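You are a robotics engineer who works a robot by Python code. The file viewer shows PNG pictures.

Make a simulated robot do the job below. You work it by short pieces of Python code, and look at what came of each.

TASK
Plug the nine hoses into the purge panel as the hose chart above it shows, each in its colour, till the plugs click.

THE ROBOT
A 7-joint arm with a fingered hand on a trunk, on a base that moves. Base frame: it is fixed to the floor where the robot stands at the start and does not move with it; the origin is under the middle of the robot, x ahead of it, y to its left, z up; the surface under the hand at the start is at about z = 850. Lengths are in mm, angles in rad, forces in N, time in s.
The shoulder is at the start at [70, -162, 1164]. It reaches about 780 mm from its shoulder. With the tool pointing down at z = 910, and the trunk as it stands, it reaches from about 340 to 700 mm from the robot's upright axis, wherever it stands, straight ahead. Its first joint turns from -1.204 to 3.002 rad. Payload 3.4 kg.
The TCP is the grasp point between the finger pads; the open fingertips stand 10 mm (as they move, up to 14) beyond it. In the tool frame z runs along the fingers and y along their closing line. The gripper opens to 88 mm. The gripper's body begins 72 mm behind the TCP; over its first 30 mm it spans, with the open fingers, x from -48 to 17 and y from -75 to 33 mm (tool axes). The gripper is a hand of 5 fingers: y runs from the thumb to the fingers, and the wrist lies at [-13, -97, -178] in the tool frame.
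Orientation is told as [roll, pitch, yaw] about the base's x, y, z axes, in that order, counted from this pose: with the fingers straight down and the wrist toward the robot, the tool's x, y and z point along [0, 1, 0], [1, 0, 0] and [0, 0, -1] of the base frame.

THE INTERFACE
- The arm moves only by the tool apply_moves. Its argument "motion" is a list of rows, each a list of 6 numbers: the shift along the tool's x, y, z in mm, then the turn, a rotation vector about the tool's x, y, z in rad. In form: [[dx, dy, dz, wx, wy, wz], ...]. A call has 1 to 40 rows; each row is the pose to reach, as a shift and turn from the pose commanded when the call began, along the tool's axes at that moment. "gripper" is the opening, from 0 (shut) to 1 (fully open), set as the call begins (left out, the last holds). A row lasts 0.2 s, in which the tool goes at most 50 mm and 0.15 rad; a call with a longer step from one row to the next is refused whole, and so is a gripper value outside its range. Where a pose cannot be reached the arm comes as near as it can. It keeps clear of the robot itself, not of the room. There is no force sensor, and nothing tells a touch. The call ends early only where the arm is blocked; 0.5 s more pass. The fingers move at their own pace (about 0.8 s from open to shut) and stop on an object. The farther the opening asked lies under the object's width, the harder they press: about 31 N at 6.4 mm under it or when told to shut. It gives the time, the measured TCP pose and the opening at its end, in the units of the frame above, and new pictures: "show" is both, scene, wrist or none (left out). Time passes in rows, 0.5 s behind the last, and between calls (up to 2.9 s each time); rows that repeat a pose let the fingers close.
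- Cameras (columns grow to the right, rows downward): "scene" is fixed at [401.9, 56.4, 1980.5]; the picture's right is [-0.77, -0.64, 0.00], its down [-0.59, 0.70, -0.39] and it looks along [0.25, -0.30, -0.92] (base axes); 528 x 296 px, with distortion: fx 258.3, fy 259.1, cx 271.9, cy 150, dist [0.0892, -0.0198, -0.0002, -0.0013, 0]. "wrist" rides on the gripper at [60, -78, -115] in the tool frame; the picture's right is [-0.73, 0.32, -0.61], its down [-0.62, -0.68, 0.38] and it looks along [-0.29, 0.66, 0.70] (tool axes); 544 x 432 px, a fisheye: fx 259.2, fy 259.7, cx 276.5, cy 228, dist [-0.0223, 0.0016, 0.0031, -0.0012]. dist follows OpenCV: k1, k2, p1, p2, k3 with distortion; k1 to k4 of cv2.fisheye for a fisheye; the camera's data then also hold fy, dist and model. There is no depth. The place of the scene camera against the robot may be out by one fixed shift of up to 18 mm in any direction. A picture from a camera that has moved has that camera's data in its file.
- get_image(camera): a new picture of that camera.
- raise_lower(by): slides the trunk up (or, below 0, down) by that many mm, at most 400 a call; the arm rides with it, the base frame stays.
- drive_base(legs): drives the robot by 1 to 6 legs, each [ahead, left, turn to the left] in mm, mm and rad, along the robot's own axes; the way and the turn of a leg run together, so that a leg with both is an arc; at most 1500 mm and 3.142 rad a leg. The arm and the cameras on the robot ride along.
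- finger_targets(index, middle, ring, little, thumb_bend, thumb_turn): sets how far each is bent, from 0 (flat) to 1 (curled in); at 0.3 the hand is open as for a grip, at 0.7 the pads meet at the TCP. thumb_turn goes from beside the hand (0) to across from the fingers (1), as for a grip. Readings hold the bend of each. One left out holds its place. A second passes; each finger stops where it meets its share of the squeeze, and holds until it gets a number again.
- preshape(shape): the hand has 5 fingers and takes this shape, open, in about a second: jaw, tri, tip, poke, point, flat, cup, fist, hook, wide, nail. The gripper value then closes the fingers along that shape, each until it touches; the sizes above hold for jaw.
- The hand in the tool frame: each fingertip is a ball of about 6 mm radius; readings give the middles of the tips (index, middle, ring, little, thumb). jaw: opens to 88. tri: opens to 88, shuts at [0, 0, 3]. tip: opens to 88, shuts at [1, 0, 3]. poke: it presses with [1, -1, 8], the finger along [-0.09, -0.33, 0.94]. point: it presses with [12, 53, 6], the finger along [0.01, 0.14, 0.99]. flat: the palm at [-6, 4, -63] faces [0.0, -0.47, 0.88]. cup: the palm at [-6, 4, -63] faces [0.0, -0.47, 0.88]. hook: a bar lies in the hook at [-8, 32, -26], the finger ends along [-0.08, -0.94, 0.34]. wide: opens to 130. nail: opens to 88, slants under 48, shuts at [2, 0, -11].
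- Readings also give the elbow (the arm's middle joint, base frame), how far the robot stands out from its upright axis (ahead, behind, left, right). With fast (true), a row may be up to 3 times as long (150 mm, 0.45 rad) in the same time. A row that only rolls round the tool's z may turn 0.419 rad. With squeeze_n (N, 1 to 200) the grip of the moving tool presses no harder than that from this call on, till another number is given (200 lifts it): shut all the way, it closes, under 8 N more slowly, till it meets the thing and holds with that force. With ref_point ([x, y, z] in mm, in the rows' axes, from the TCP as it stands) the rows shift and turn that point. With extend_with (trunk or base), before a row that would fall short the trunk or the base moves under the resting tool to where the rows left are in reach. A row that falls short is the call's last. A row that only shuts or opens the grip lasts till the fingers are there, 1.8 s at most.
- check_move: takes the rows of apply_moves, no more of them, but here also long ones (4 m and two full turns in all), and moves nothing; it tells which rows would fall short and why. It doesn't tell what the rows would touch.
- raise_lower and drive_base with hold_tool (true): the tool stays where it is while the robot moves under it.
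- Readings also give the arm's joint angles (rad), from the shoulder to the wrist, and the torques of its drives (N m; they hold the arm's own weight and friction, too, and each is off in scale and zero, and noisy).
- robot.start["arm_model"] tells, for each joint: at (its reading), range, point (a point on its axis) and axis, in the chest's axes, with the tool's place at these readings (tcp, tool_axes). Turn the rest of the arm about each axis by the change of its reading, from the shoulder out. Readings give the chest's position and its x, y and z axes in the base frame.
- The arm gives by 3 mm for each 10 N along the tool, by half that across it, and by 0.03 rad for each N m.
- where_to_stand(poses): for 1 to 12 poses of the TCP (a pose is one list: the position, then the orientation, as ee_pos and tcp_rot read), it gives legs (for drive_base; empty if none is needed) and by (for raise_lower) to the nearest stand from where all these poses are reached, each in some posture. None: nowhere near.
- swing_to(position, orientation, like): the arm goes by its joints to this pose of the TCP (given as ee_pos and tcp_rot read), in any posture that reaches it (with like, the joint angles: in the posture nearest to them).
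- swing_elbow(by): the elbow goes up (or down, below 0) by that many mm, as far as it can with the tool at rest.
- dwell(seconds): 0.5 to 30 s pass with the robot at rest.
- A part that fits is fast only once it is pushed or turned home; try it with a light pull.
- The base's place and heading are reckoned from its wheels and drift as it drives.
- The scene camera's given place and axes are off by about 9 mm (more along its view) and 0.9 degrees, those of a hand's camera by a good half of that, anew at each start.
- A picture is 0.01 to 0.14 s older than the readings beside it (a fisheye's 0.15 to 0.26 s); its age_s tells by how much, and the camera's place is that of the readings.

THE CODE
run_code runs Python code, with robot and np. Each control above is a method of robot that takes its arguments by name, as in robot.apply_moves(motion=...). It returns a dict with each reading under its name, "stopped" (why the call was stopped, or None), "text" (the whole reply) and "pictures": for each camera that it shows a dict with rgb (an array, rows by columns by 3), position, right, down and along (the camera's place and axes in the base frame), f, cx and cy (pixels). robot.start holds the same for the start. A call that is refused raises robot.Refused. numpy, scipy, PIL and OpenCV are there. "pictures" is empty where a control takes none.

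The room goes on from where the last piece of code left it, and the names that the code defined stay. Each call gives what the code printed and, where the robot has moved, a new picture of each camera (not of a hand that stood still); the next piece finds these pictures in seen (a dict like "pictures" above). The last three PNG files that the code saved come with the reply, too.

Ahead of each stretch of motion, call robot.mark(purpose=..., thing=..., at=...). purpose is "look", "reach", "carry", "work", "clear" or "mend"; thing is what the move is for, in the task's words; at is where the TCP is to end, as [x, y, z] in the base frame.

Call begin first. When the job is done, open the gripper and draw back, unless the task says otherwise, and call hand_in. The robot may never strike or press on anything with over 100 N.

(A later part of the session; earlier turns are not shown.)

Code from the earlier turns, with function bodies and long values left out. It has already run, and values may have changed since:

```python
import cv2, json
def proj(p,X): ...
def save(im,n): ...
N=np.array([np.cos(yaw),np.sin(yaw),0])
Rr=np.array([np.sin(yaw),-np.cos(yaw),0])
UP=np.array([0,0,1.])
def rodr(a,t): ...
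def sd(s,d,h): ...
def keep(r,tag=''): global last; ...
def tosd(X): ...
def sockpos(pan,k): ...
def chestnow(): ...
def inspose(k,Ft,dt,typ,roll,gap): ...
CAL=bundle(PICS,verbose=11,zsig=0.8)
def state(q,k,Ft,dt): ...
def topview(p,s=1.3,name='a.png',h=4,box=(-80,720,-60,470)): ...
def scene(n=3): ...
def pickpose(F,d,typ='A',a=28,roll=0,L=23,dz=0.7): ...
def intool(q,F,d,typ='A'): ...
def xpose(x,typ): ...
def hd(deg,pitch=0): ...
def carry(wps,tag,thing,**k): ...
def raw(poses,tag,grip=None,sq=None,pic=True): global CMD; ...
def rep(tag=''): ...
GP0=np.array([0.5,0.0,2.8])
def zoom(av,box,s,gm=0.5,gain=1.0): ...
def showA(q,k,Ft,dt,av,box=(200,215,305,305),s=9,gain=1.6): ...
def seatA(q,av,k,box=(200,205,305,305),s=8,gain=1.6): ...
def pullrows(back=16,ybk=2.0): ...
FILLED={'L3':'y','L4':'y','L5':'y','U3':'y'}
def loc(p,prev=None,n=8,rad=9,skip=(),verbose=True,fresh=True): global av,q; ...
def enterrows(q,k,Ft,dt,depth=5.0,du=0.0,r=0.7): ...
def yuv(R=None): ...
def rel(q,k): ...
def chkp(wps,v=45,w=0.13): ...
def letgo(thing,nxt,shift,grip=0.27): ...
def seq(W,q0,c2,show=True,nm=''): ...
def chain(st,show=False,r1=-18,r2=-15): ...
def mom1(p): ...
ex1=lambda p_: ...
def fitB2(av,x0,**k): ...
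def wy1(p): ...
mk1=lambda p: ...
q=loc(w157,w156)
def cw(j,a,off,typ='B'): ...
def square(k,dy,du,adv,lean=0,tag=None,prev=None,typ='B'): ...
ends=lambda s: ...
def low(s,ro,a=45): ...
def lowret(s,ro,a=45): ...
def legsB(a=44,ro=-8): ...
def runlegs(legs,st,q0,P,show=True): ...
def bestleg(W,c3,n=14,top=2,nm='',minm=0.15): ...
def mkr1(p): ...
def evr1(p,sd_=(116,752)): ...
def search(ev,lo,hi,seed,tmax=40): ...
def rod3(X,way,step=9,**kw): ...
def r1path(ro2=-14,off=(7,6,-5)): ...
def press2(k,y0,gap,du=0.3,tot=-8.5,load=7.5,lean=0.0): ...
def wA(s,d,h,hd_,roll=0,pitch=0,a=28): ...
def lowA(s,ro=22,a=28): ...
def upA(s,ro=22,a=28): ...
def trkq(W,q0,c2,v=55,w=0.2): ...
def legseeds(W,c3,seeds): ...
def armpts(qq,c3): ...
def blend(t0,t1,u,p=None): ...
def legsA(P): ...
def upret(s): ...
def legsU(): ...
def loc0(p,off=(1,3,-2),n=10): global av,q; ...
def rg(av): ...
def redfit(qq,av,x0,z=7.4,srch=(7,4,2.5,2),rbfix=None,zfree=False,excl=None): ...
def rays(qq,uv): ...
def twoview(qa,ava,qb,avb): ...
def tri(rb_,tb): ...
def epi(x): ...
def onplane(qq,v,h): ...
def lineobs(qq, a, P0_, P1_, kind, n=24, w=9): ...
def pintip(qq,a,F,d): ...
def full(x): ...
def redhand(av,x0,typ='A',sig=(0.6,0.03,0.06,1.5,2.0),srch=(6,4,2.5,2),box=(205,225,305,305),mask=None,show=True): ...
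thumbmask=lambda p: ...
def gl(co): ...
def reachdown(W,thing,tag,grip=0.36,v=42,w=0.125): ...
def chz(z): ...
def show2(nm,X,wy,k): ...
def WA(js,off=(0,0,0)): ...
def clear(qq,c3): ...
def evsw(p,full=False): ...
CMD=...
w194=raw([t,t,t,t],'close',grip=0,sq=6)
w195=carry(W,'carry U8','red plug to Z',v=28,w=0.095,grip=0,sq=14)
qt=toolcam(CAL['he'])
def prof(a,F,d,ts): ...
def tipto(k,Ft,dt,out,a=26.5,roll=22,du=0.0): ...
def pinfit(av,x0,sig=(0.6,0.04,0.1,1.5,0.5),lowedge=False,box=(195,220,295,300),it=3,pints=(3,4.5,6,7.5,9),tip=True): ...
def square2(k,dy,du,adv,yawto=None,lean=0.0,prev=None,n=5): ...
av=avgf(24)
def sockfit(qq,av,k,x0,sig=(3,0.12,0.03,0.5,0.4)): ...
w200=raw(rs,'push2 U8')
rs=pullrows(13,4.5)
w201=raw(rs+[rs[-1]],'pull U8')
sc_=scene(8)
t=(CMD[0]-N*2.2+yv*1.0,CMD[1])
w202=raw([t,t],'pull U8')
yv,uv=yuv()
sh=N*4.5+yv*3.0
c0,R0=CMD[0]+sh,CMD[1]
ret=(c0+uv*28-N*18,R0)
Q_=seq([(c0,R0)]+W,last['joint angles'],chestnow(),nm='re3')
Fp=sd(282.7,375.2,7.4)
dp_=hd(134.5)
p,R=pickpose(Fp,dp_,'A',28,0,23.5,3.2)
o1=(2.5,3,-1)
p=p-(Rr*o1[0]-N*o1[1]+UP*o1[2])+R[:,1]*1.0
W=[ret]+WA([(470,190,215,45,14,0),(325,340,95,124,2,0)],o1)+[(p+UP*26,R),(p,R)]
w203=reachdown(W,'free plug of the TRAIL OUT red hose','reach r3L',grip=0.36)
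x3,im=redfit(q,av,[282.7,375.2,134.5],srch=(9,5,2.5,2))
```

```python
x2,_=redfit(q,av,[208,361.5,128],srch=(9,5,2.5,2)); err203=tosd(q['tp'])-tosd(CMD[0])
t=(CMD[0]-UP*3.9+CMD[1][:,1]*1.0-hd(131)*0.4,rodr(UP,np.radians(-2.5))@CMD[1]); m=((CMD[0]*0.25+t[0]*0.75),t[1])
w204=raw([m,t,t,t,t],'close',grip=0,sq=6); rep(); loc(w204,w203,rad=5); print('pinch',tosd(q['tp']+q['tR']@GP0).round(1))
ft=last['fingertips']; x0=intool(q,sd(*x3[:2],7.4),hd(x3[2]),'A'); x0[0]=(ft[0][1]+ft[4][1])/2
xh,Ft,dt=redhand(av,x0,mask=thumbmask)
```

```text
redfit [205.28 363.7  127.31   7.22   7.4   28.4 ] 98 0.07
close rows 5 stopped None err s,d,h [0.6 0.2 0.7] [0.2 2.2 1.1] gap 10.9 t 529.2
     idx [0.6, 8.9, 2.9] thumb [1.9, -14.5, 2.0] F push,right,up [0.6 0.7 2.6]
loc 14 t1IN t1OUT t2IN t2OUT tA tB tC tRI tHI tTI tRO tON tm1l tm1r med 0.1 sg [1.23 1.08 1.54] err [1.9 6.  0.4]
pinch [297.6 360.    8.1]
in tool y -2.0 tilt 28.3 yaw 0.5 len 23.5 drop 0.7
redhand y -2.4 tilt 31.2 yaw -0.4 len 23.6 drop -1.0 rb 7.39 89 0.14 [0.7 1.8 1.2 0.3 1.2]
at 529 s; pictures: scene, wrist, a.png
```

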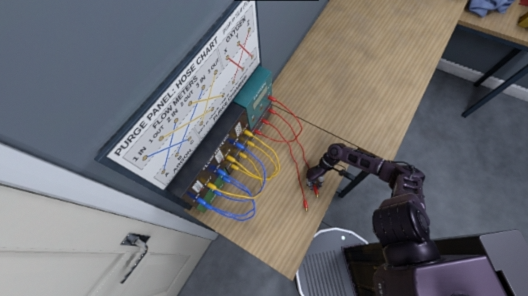

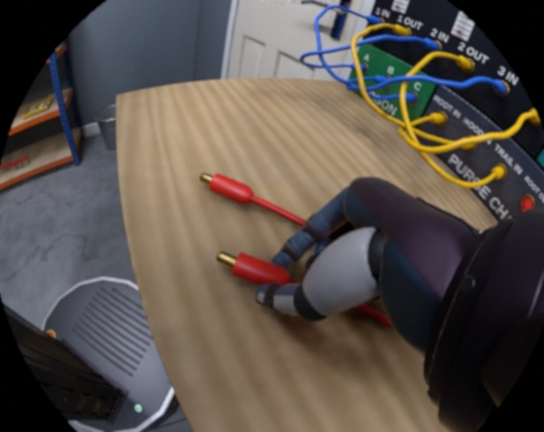

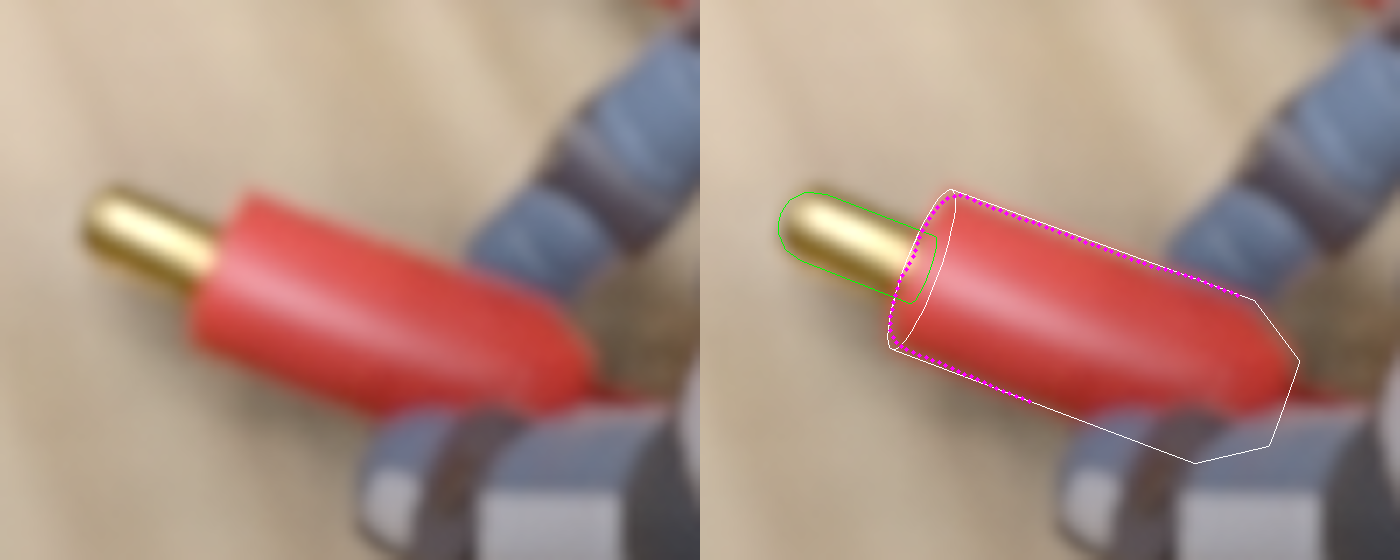

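```python
o1=(2,6,0.3); o2=(6.3,2,1); ov=Rr*o2[0]-N*o2[1]+UP*o2[2]
xp=np.array([-2.0,np.radians(26.5),np.radians(3.0),24.0,-0.5]); p,R=inspose('U7',*xpose(xp,'A'),'A',22,25); p=p-UP*2.5
W=WA([(301,352,50,129,0,4),(340,255,165,88,8,13)],o1)+WA([(402,125,205,36,18,12),(440,68,182,8,22,5)],o2)+[(p-ov,R)]
Q_=seq([CMD]+W,last['joint angles'],chestnow(),nm='r3')
w205=carry(W,'carry U7','red plug to Y',v=28,w=0.1,grip=0,sq=14)
FREE=last; loc(w205,w195,rad=12); rep(); rel(q,'U7')
ft=last['fingertips']; x0=xp.copy(); x0[0]=(ft[0][1]+ft[4][1])/2+0.3; x0[1]=np.radians(21); x0[2]=np.radians(5)
xh,Ft,dt=pinfit(av,x0,sig=(0.6,0.1,0.1,1.5,0.5),it=4,box=(180,215,295,300)); state(q,'U7',Ft,dt); print(prof(av,Ft,dt,(-3,-6,-9,4,7)),np.linalg.norm(Ft-qt['position']).round(1))
```

```text
r3 0.22 end [-0.55, 1.09, 0.66, 1.2, 0.82, -1.12, 1.95] step 0.23 |J6|min 1.03 worst joint 1 [418. 405. 372.]
carry U7 rows 28 stopped None err [-0.4 -1.  -1.2] 0.005 q [-0.396, 0.986, 0.75, 1.222, 0.672, -1.229, 1.829] t 535.2
loc 8 t3OUT tX tY tZ tdl tdr tdtl tdtr med 0.25 sg [0.11 0.13 0.15] err [5.1 2.5 1.7]
     idx [0.6, 8.9, 2.9] thumb [2.0, -12.9, 1.7] F push,right,up [0. 0. 0.]
(y,out,u) index [10.4 48.9 -2.7] thumb [-11.4  49.1  -0.9] mid [-0.5 49.  -1.8] centre [ 1.6 49.4 -2.6]
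pinfit y -2.1 tilt 16.1 yaw 3.4 len 24.5 drop -0.4 46 5
U7 tip (right,out,up) [ 1.8 11.7  4.1] face [ 0.7 25.5  1.9] dir deg right,up [4.7 8.9]
[np.float64(25.3), np.float64(24.7), np.float64(24.8), np.float64(12.3), np.float64(12.2)] 158.0
at 535 s; pictures: scene, wrist, a.png
```

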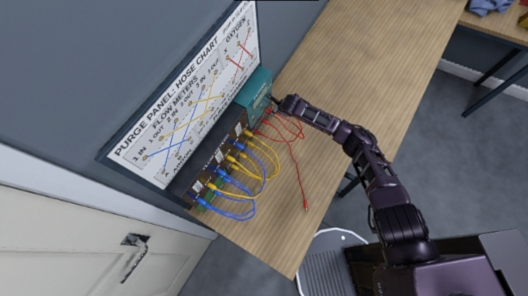

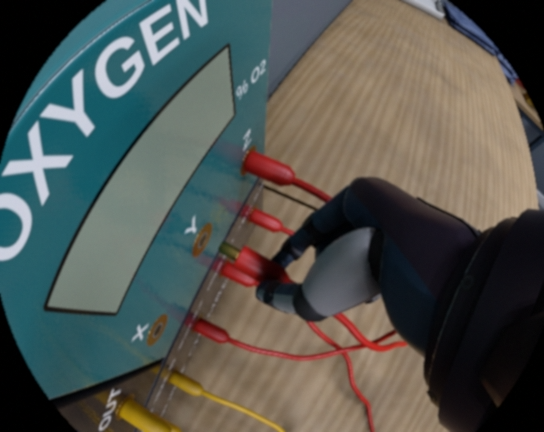

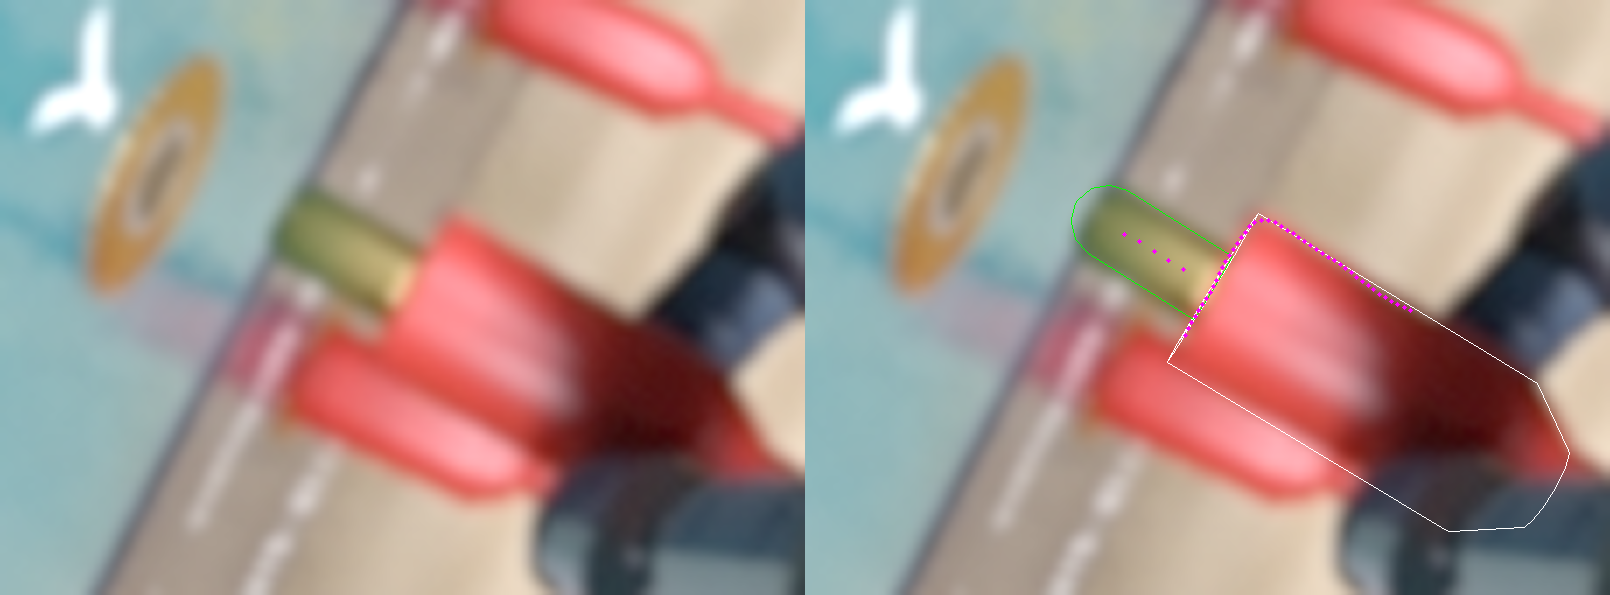

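```python
x0=xh.copy(); x0[1]=np.radians(19.0); xh,Ft,dt=pinfit(av,x0,sig=(0.6,0.004,0.1,1.5,0.3),it=3); state(q,'U7',Ft,dt)
rs=enterrows(q,'U7',Ft,dt,depth=5.0,du=1.0); FILLED['U7']='r'
robot.mark(purpose='work',thing='red plug into Y',at=[float(a) for a in rs[-1][0]+N*12])
w206=raw(rs+[rs[-1]],'enter U7'); loc(w206,w205,rad=6); rep(); rel(q,'U7'); print('cam',tosd(q['position']).round(1))
xh,Ft,dt=pinfit(av,xh,pints=(2,3.5,5,6.5)); state(q,'U7',Ft,dt); showA(q,'U7',Ft,dt,av,box=(195,215,295,300),s=7)
```

```text
pinfit y -2.0 tilt 19.0 yaw 4.8 len 24.2 drop -0.4 46 5
U7 tip (right,out,up) [ 2.1 11.7  2. ] face [ 0.8 25.6  0.6] dir deg right,up [5.  5.7]
enter U7 rows 7 stopped None err s,d,h [0.3 1.6 0.1] [-0.1  0.  -1. ] gap 9.4 t 536.9
loc 7 tX! tY tZ! tdl tdr tdtl tdtr med 0.41 sg [0.14 0.16 0.18] err [6.  2.6 2.1]
     idx [0.6, 8.9, 2.9] thumb [0.3, -12.2, 1.6] F push,right,up [ 7.4 -0.9 -0.1]
(y,out,u) index [ 9.6 32.  -3.6] thumb [-11.4  33.8  -2.4] mid [-0.9 32.9 -3. ] centre [ 0.7 32.5 -3.5]
cam [427.3  33.4 319.6]
pinfit y -2.0 tilt 17.2 yaw 2.4 len 22.3 drop -0.5 45 4
U7 tip (right,out,up) [-0.3 -3.2  3. ] face [-1.  10.6  0.9] dir deg right,up [3.2 8.3]
at 537 s; pictures: scene, wrist, a.png
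```

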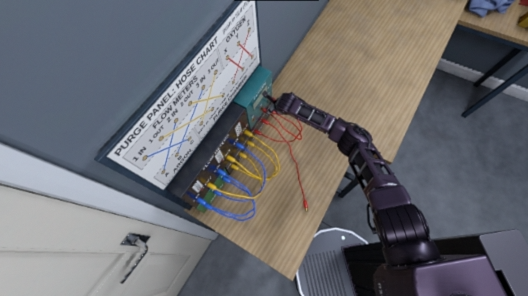

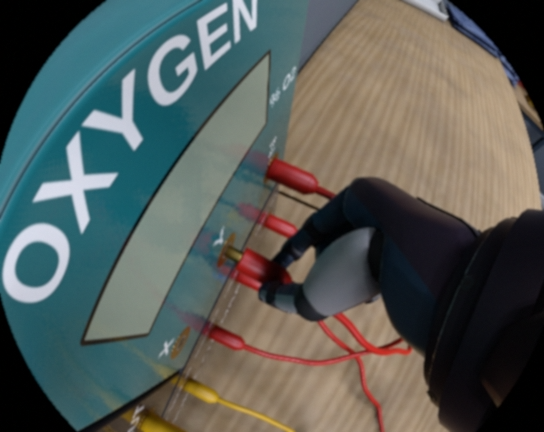

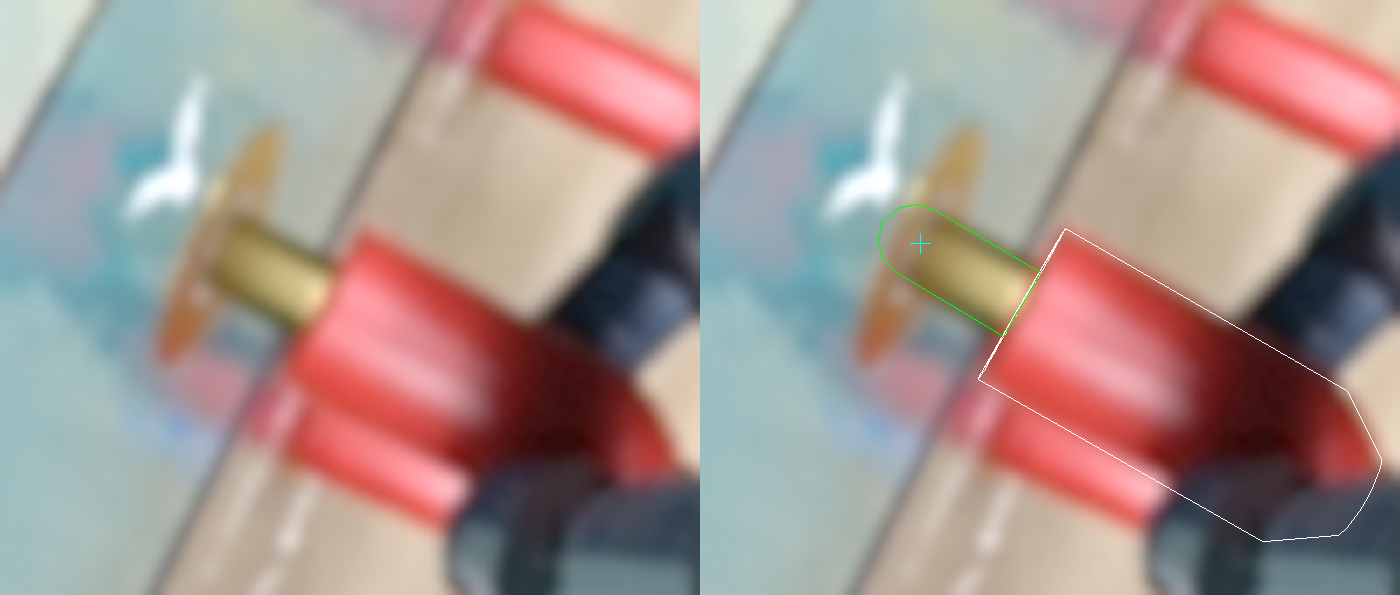

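```python
w207=square('U7',-0.3,3.3,1.4,1.5,prev=w206); print('cam',tosd(q['position']).round(1))
x0=xh.copy(); x0[1]=np.radians(26.5); xh,Ft,dt=pinfit(av,x0,pints=(2,3.5,5)); state(q,'U7',Ft,dt); showA(q,'U7',Ft,dt,av,box=(195,215,295,300),s=7)
```

```text
square U7 rows 5 stopped None err s,d,h [ 1.5  0.6 -0.5] [ 0.3  2.8 -2.1] gap 9.0 t 538.0
loc 7 tX! tY tZ! tdl tdr tdtl tdtr med 0.38 sg [0.15 0.17 0.16] err [6.4 3.4 0.9]
     idx [0.6, 8.9, 2.9] thumb [0.3, -12.2, 1.6] F push,right,up [ 5.4 -0.9 -0.4]
(y,out,u) index [10.2 31.4 -1.3] thumb [-10.9  33.2  -0.3] mid [-0.4 32.3 -0.8] centre [ 1.3 32.  -1.2]
cam [427.5  34.4 321.3]
pinfit y -2.4 tilt 20.9 yaw 2.1 len 22.0 drop -0.4 45 3
U7 tip (right,out,up) [-0.2 -3.7  3.2] face [-0.7 10.2  1.8] dir deg right,up [1.9 5.7]
at 538 s; pictures: scene, wrist, a.png
```

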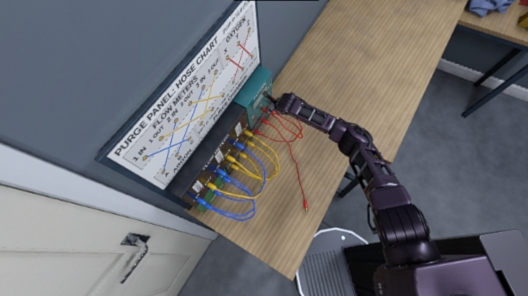

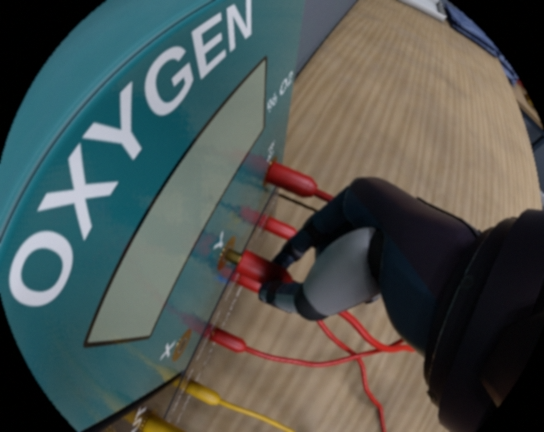

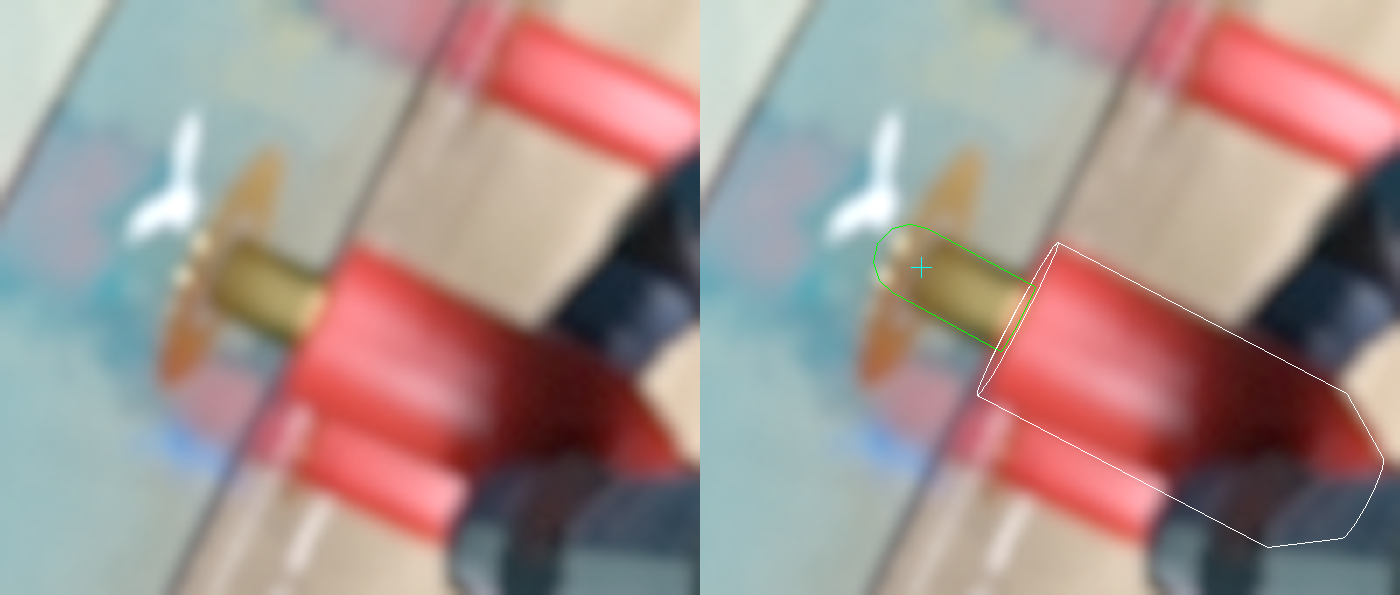

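```python
def ringshow(q,av,ks,half=26,s=9,gain=1.5):
    ims=[]
    for k in ks:
        S=sockpos(CAL['pan'],k); c=proj(q,S)[0]; box=(int(c[0])-half,int(c[1])-half,int(c[0])+half,int(c[1])+half); a=zoom(av,box,s,0.6,gain).copy(); th=np.linspace(0,6.283,60)
        for r_ in (11.3,):
            P=proj(q,S+r_*(np.outer(np.cos(th),Rr)+np.outer(np.sin(th),UP))); cv2.polylines(a,[((P-box[:2]+0.5)*s).round().astype(np.int32)],True,(0,0,255),1)
        ims.append(a)
    save(np.hstack(ims),'a.png')
ringshow(q,av,['U6','U7','U8'])
```

```text
at 538 s; pictures: a.png
```

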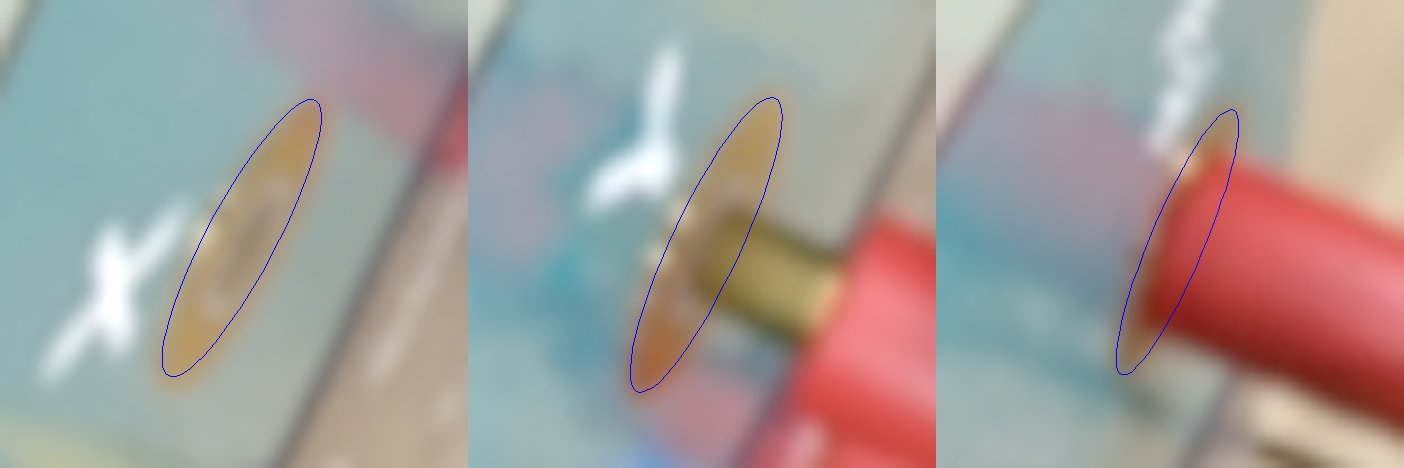

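```python
w208=press2('U7',1.3,9.3,du=1.7,tot=-9.0,lean=0.5)
if w208 is not None:
    loc(w208,w207,rad=8); rel(q,'U7'); seatA(q,av,'U7')
```

```text
firm rows 4 stopped None err s,d,h [ 1.1  2.9 -1.5] None gap 8.6 t 539.1
     idx [0.6, 8.9, 2.9] thumb [0.3, -12.2, 1.6] F push,right,up [12.9 -0.2  0.1]
squeeze rows 3 stopped None err s,d,h [ 0.7  2.9 -1. ] None gap 7.5 t 540.1
     idx [0.2, 10.8, 4.8] thumb [1.1, -8.2, 0.0] F push,right,up [14.4  0.5 -0.1]
push U7 rows 11 stopped None err s,d,h [ 3.3  6.4 -0. ] [ 4.5  6.1 -1.4] gap 9.1 t 542.7
     idx [0.1, 13.4, 4.3] thumb [0.0, -6.2, 1.8] F push,right,up [23.5  2.7 -0. ]
loc 6 tX! tZ! tdl tdr tdtl tdtr med 0.64 sg [0.21 0.19 0.34] err [9.8 8.6 2.5]
(y,out,u) index [ 6.8 19.5  1.7] thumb [-12.7  21.5   3.9] mid [-2.9 20.5  2.8] centre [-6.5 20.4  3.3]
at 543 s; pictures: scene, wrist, a.png
```

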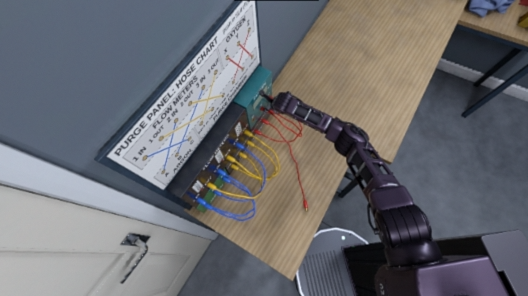

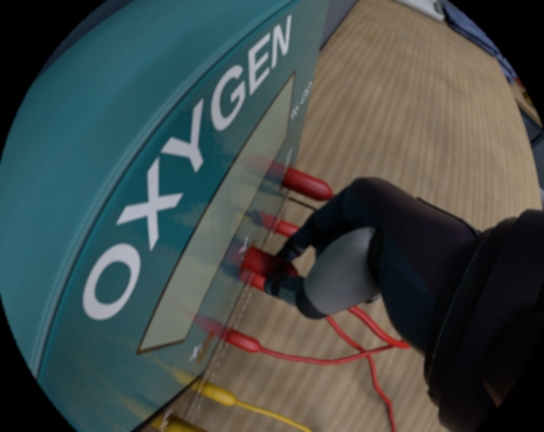

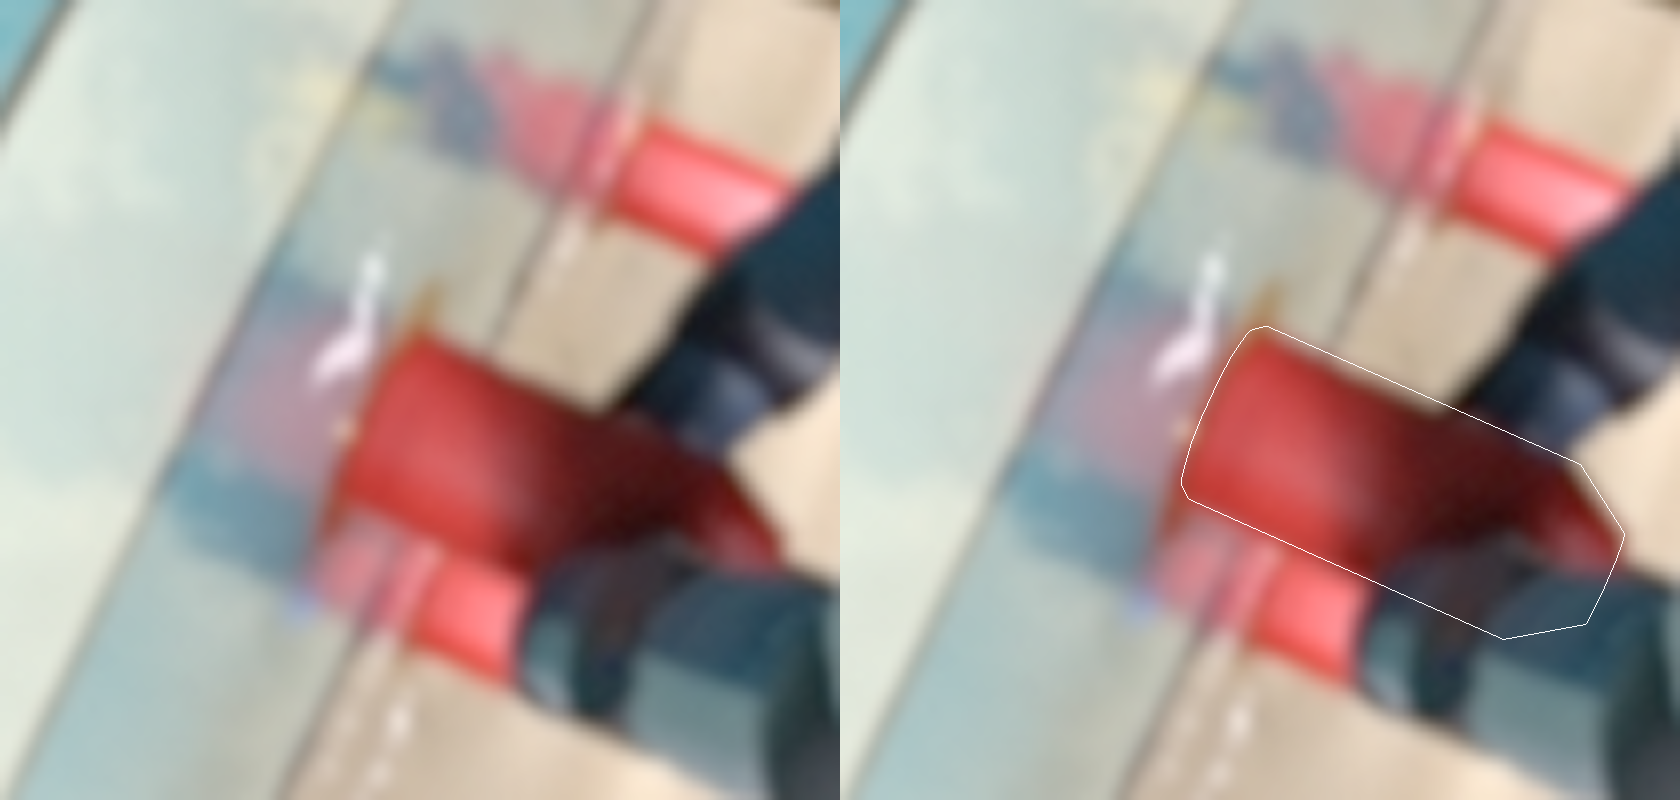

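```python
rs=pullrows(13.5,4.0); robot.mark(purpose='work',thing='light pull on red plug in Y',at=[float(a) for a in rs[-1][0]])
w209=raw(rs+[rs[-1]],'pull U7'); rep(); loc(w209,w208,rad=8); rel(q,'U7'); seatA(q,av,'U7'); sc_=scene(8); save(topview(sc_,1.6),'b.png')
```

```text
pull U7 rows 4 stopped None err s,d,h [-2.1 -3.3  0.7] [-0.  -1.7  0.1] gap 9.1 t 543.8
     idx [0.0, 13.2, 2.7] thumb [2.8, -7.7, 1.1] F push,right,up [-0.9  1.4  1.3]
loc 7 tX! tY tZ! tdl tdr tdtl tdtr med 0.53 sg [0.16 0.17 0.27] err [ 4.8 -1.3  2.6]
(y,out,u) index [ 6.  23.8  1.3] thumb [-15.   23.    4.1] mid [-4.5 23.4  2.7] centre [-7.2 23.9  1.5]
at 544 s; pictures: scene, wrist, a.png, b.png
```

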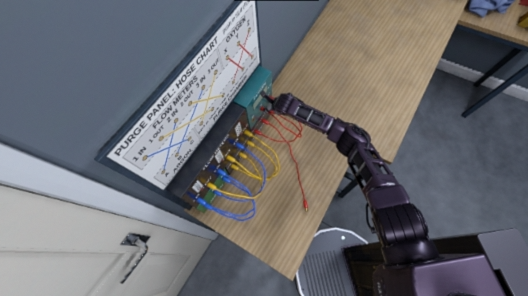

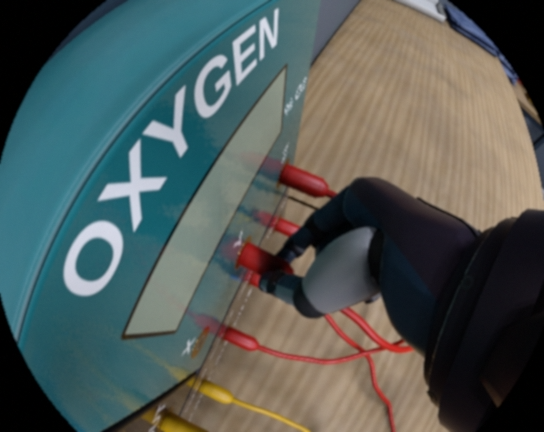

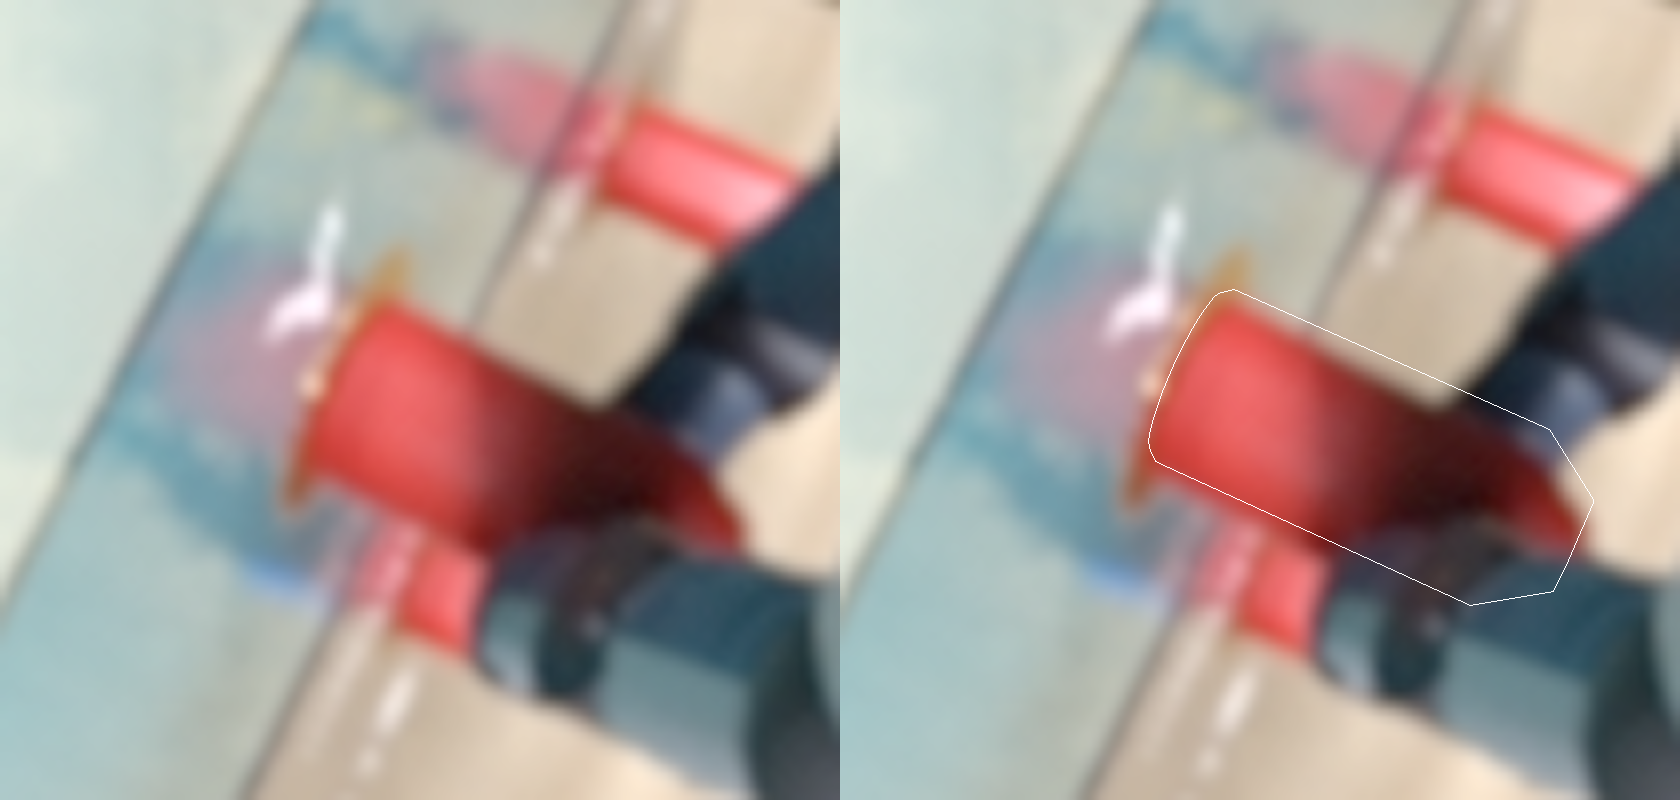

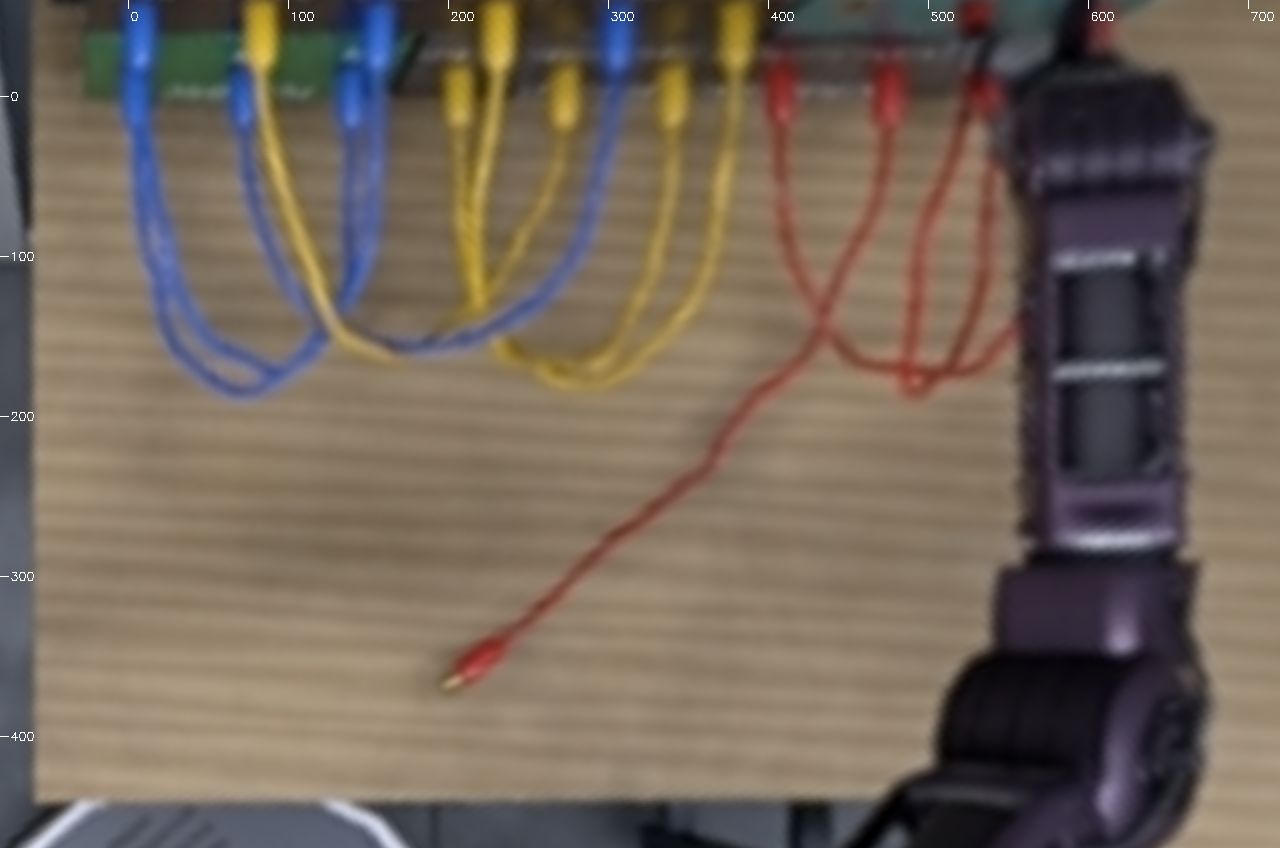

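```python
yv,uv=yuv(); sh=N*4.2+yv*3.8; c0,R0=CMD[0]+sh,CMD[1]; ret=(c0+uv*28-N*18,R0)
Fp=sd(205.8,363.2,7.4); dp_=hd(127.5); p,R=pickpose(Fp,dp_,'A',28,0,23.5,2.6); o1=(1.8,5.5,-0.5); p=p-(Rr*o1[0]-N*o1[1]+UP*o1[2])+R[:,1]*1.5
W=[ret]+WA([(400,190,220,45,14,0),(252,328,95,117,2,0)],o1)+[(p+UP*26,R),(p,R)]
Q_=seq([(c0,R0)]+W,last['joint angles'],chestnow(),nm='re2'); r=chkp([(c0,R0)]+W)
if 'every row' in r['text']:
    letgo('red plug in Y',ret[0],sh)
    w210=reachdown(W,'free plug of the HOOD OUT red hose','reach r2L',grip=0.36); FREE=last; rep()
    loc(w210,w204,rad=10); print('pinch',tosd(q['tp']+q['tR']@GP0).round(1))
    x2,im=redfit(q,av,[205.8,363.2,127.5],srch=(9,5,2.5,2)); x0=intool(q,sd(*x2[:2],7.4),hd(x2[2]),'A'); save(im,'a.png')
```

```text
re2 0.18 end [-0.72, 0.34, 0.64, 1.69, 1.49, -1.0, -0.7] step 0.19 |J6|min 1.0 worst joint 6 [377. 604. 261.]
19 every row is in reach
fingertips at the last pose, as now bent (base frame): [[459.0, -170.0, 859.0], [472.0, -203.0, 903.0], [481.0, -214.0, 901.0], [488.0, -222.0, 899.0], [443.0, -185.0, 862.0]]
open rows 2 stopped None err s,d,h [-0.6 -0.9 -1.2] None gap 24.2 t 544.9
reach r2L rows 26 stopped None err s,d,h [0.4 0.2 0.7] [ 1.6  0.5 -1.5] gap 30.4 t 550.3
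[-0.71, 0.332, 0.651, 1.698, 1.48, -1.021, -0.693]
     idx [-0.6, 21.3, 3.8] thumb [-0.2, -22.5, 3.1] F push,right,up [0. 0. 0.]
loc 9 t1IN t1OUT t2IN tB tC tRI tHI tTI tm0r med 0.07 sg [1.79 1.27 1.9 ] err [ 2.9  3.  -1.6]
pinch [224.6 345.2   8.9]
redfit [206.76 363.18 127.11   7.33   7.4   28.49] 76 0.11
in tool y -3.6 tilt 28.1 yaw 0.0 len 25.1 drop 1.5
at 550 s; pictures: scene, wrist, a.png
```

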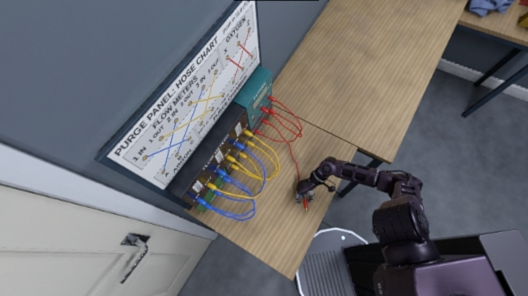

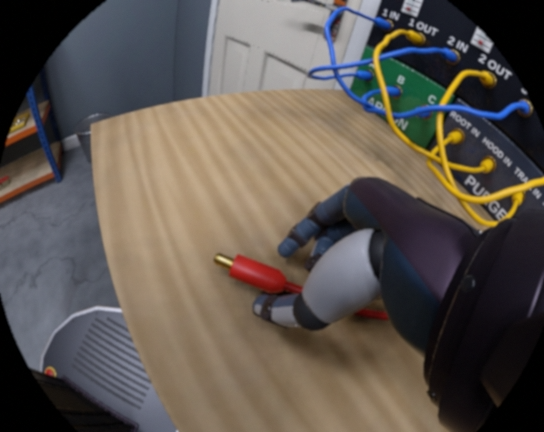

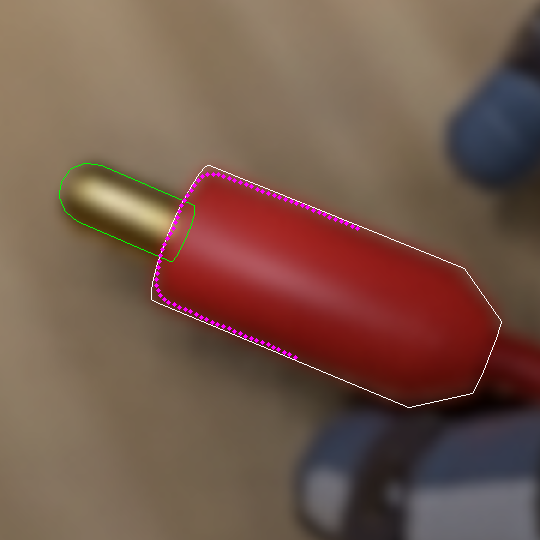

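```python
t=(CMD[0]-UP*2.5-CMD[1][:,1]*1.2+hd(127)*1.4,CMD[1]); w211=raw([t,t,t,t,t],'close',grip=0,sq=6); rep(); loc(w211,w210,rad=5); print('pinch',tosd(q['tp']+q['tR']@GP0).round(1))
ft=last['fingertips']; x0=intool(q,sd(*x2[:2],7.4),hd(x2[2]),'A'); x0[0]=(ft[0][1]+ft[4][1])/2
xh,Ft,dt=redhand(av,x0,mask=thumbmask)
```

```text
close rows 5 stopped None err s,d,h [0.  0.4 0.2] [1.  2.1 1.4] gap 10.1 t 551.8
     idx [1.2, 8.9, 2.6] thumb [1.1, -13.8, 2.1] F push,right,up [-0.6  0.5  1.4]
loc 9 t1IN t1OUT t2IN tB tC tRI tHI tTI tm0r med 0.07 sg [1.88 1.3  2.02] err [ 3.2  4.2 -0.8]
pinch [224.5 348.2   7.3]
in tool y -1.2 tilt 28.1 yaw 0.0 len 23.2 drop -0.1
redhand y -2.3 tilt 31.2 yaw -0.2 len 23.9 drop -0.7 rb 7.40 89 0.11 [0.6 1.8 1.2 0.2 0.9]
at 552 s; pictures: scene, wrist, a.png
```

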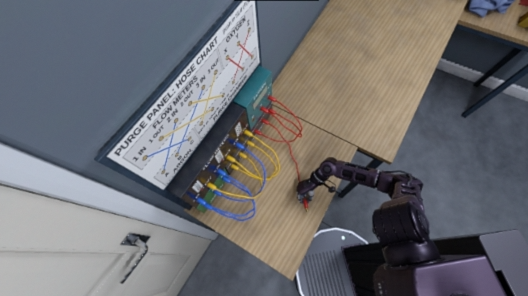

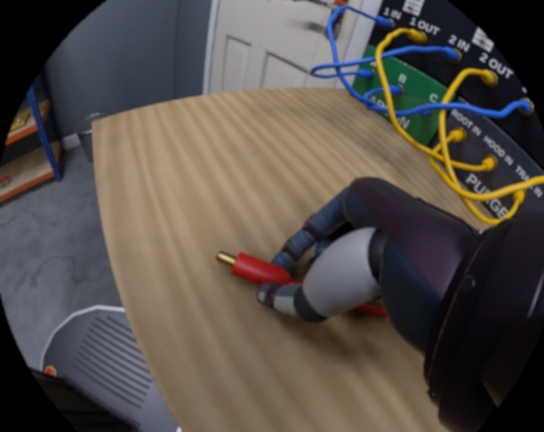

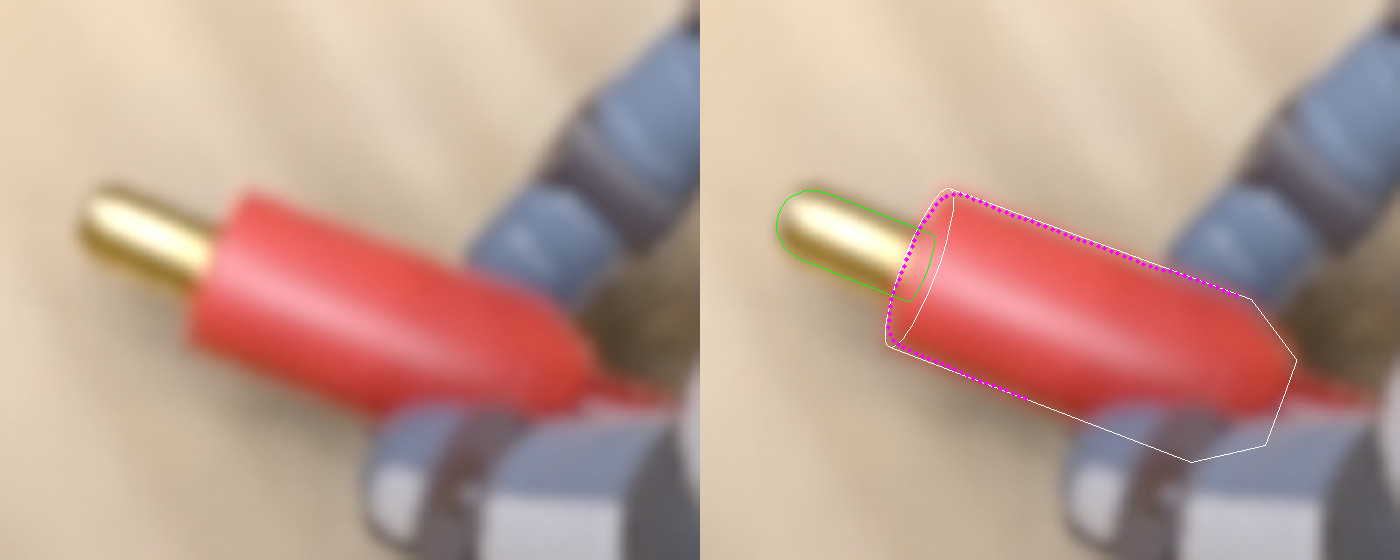

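```python
o1=(2.5,4.5,-0.5); o2=(5.5,2.5,1.3); ov=Rr*o2[0]-N*o2[1]+UP*o2[2]
xp=np.array([-2.0,np.radians(26.5),np.radians(3.0),24.0,-0.5]); p,R=inspose('U6',*xpose(xp,'A'),'A',22,25); p=p-UP*3.0-Rr*1.0
W=WA([(229,341,50,125,0,4),(280,255,165,86,8,13)],o1)+WA([(343,125,205,35,18,12),(377,68,182,8,22,5)],o2)+[(p-ov,R)]
Q_=seq([CMD]+W,last['joint angles'],chestnow(),nm='r2')
w212=carry(W,'carry U6','red plug to X',v=28,w=0.1,grip=0,sq=14)
FREE=last; loc(w212,w205,rad=12); rep(); rel(q,'U6')
ft=last['fingertips']; x0=xp.copy(); x0[0]=(ft[0][1]+ft[4][1])/2+0.3; x0[1]=np.radians(20); x0[2]=np.radians(5)
xh,Ft,dt=pinfit(av,x0,sig=(0.6,0.1,0.1,1.5,0.5),it=4,box=(180,215,295,300)); state(q,'U6',Ft,dt); print(prof(av,Ft,dt,(-3,-6,-9,4,7)),np.linalg.norm(Ft-qt['position']).round(1))
```

```text
r2 0.21 end [-0.54, 1.15, 0.51, 1.38, 0.8, -1.17, 2.21] step 0.22 |J6|min 1.02 worst joint 6 [415. 396. 380.]
carry U6 rows 27 stopped None err [ 0.8  1.  -0.7] 0.001 q [-0.546, 1.121, 0.552, 1.41, 0.771, -1.204, 2.199] t 558.3
loc 10 t3IN t3OUT tX tY tZ tm2l tm2r tdl tdr tdtl! med 0.23 sg [0.09 0.14 0.16] err [6.3 1.9 1.1]
     idx [1.1, 8.5, 3.6] thumb [1.6, -12.4, 2.9] F push,right,up [0. 0. 0.]
(y,out,u) index [11.5 47.1 -4. ] thumb [-9.4 47.8 -3.1] mid [ 1.1 47.4 -3.5] centre [ 3.1 48.3 -3.5]
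pinfit y -2.5 tilt 16.5 yaw 4.7 len 24.5 drop -0.3 46 5
U6 tip (right,out,up) [ 3.2 10.5  2.1] face [ 1.8 24.3  0.2] dir deg right,up [5.7 8. ]
[np.float64(26.5), np.float64(25.6), np.float64(25.1), np.float64(12.3), np.float64(12.2)] 158.4
at 559 s; pictures: scene, wrist, a.png
```

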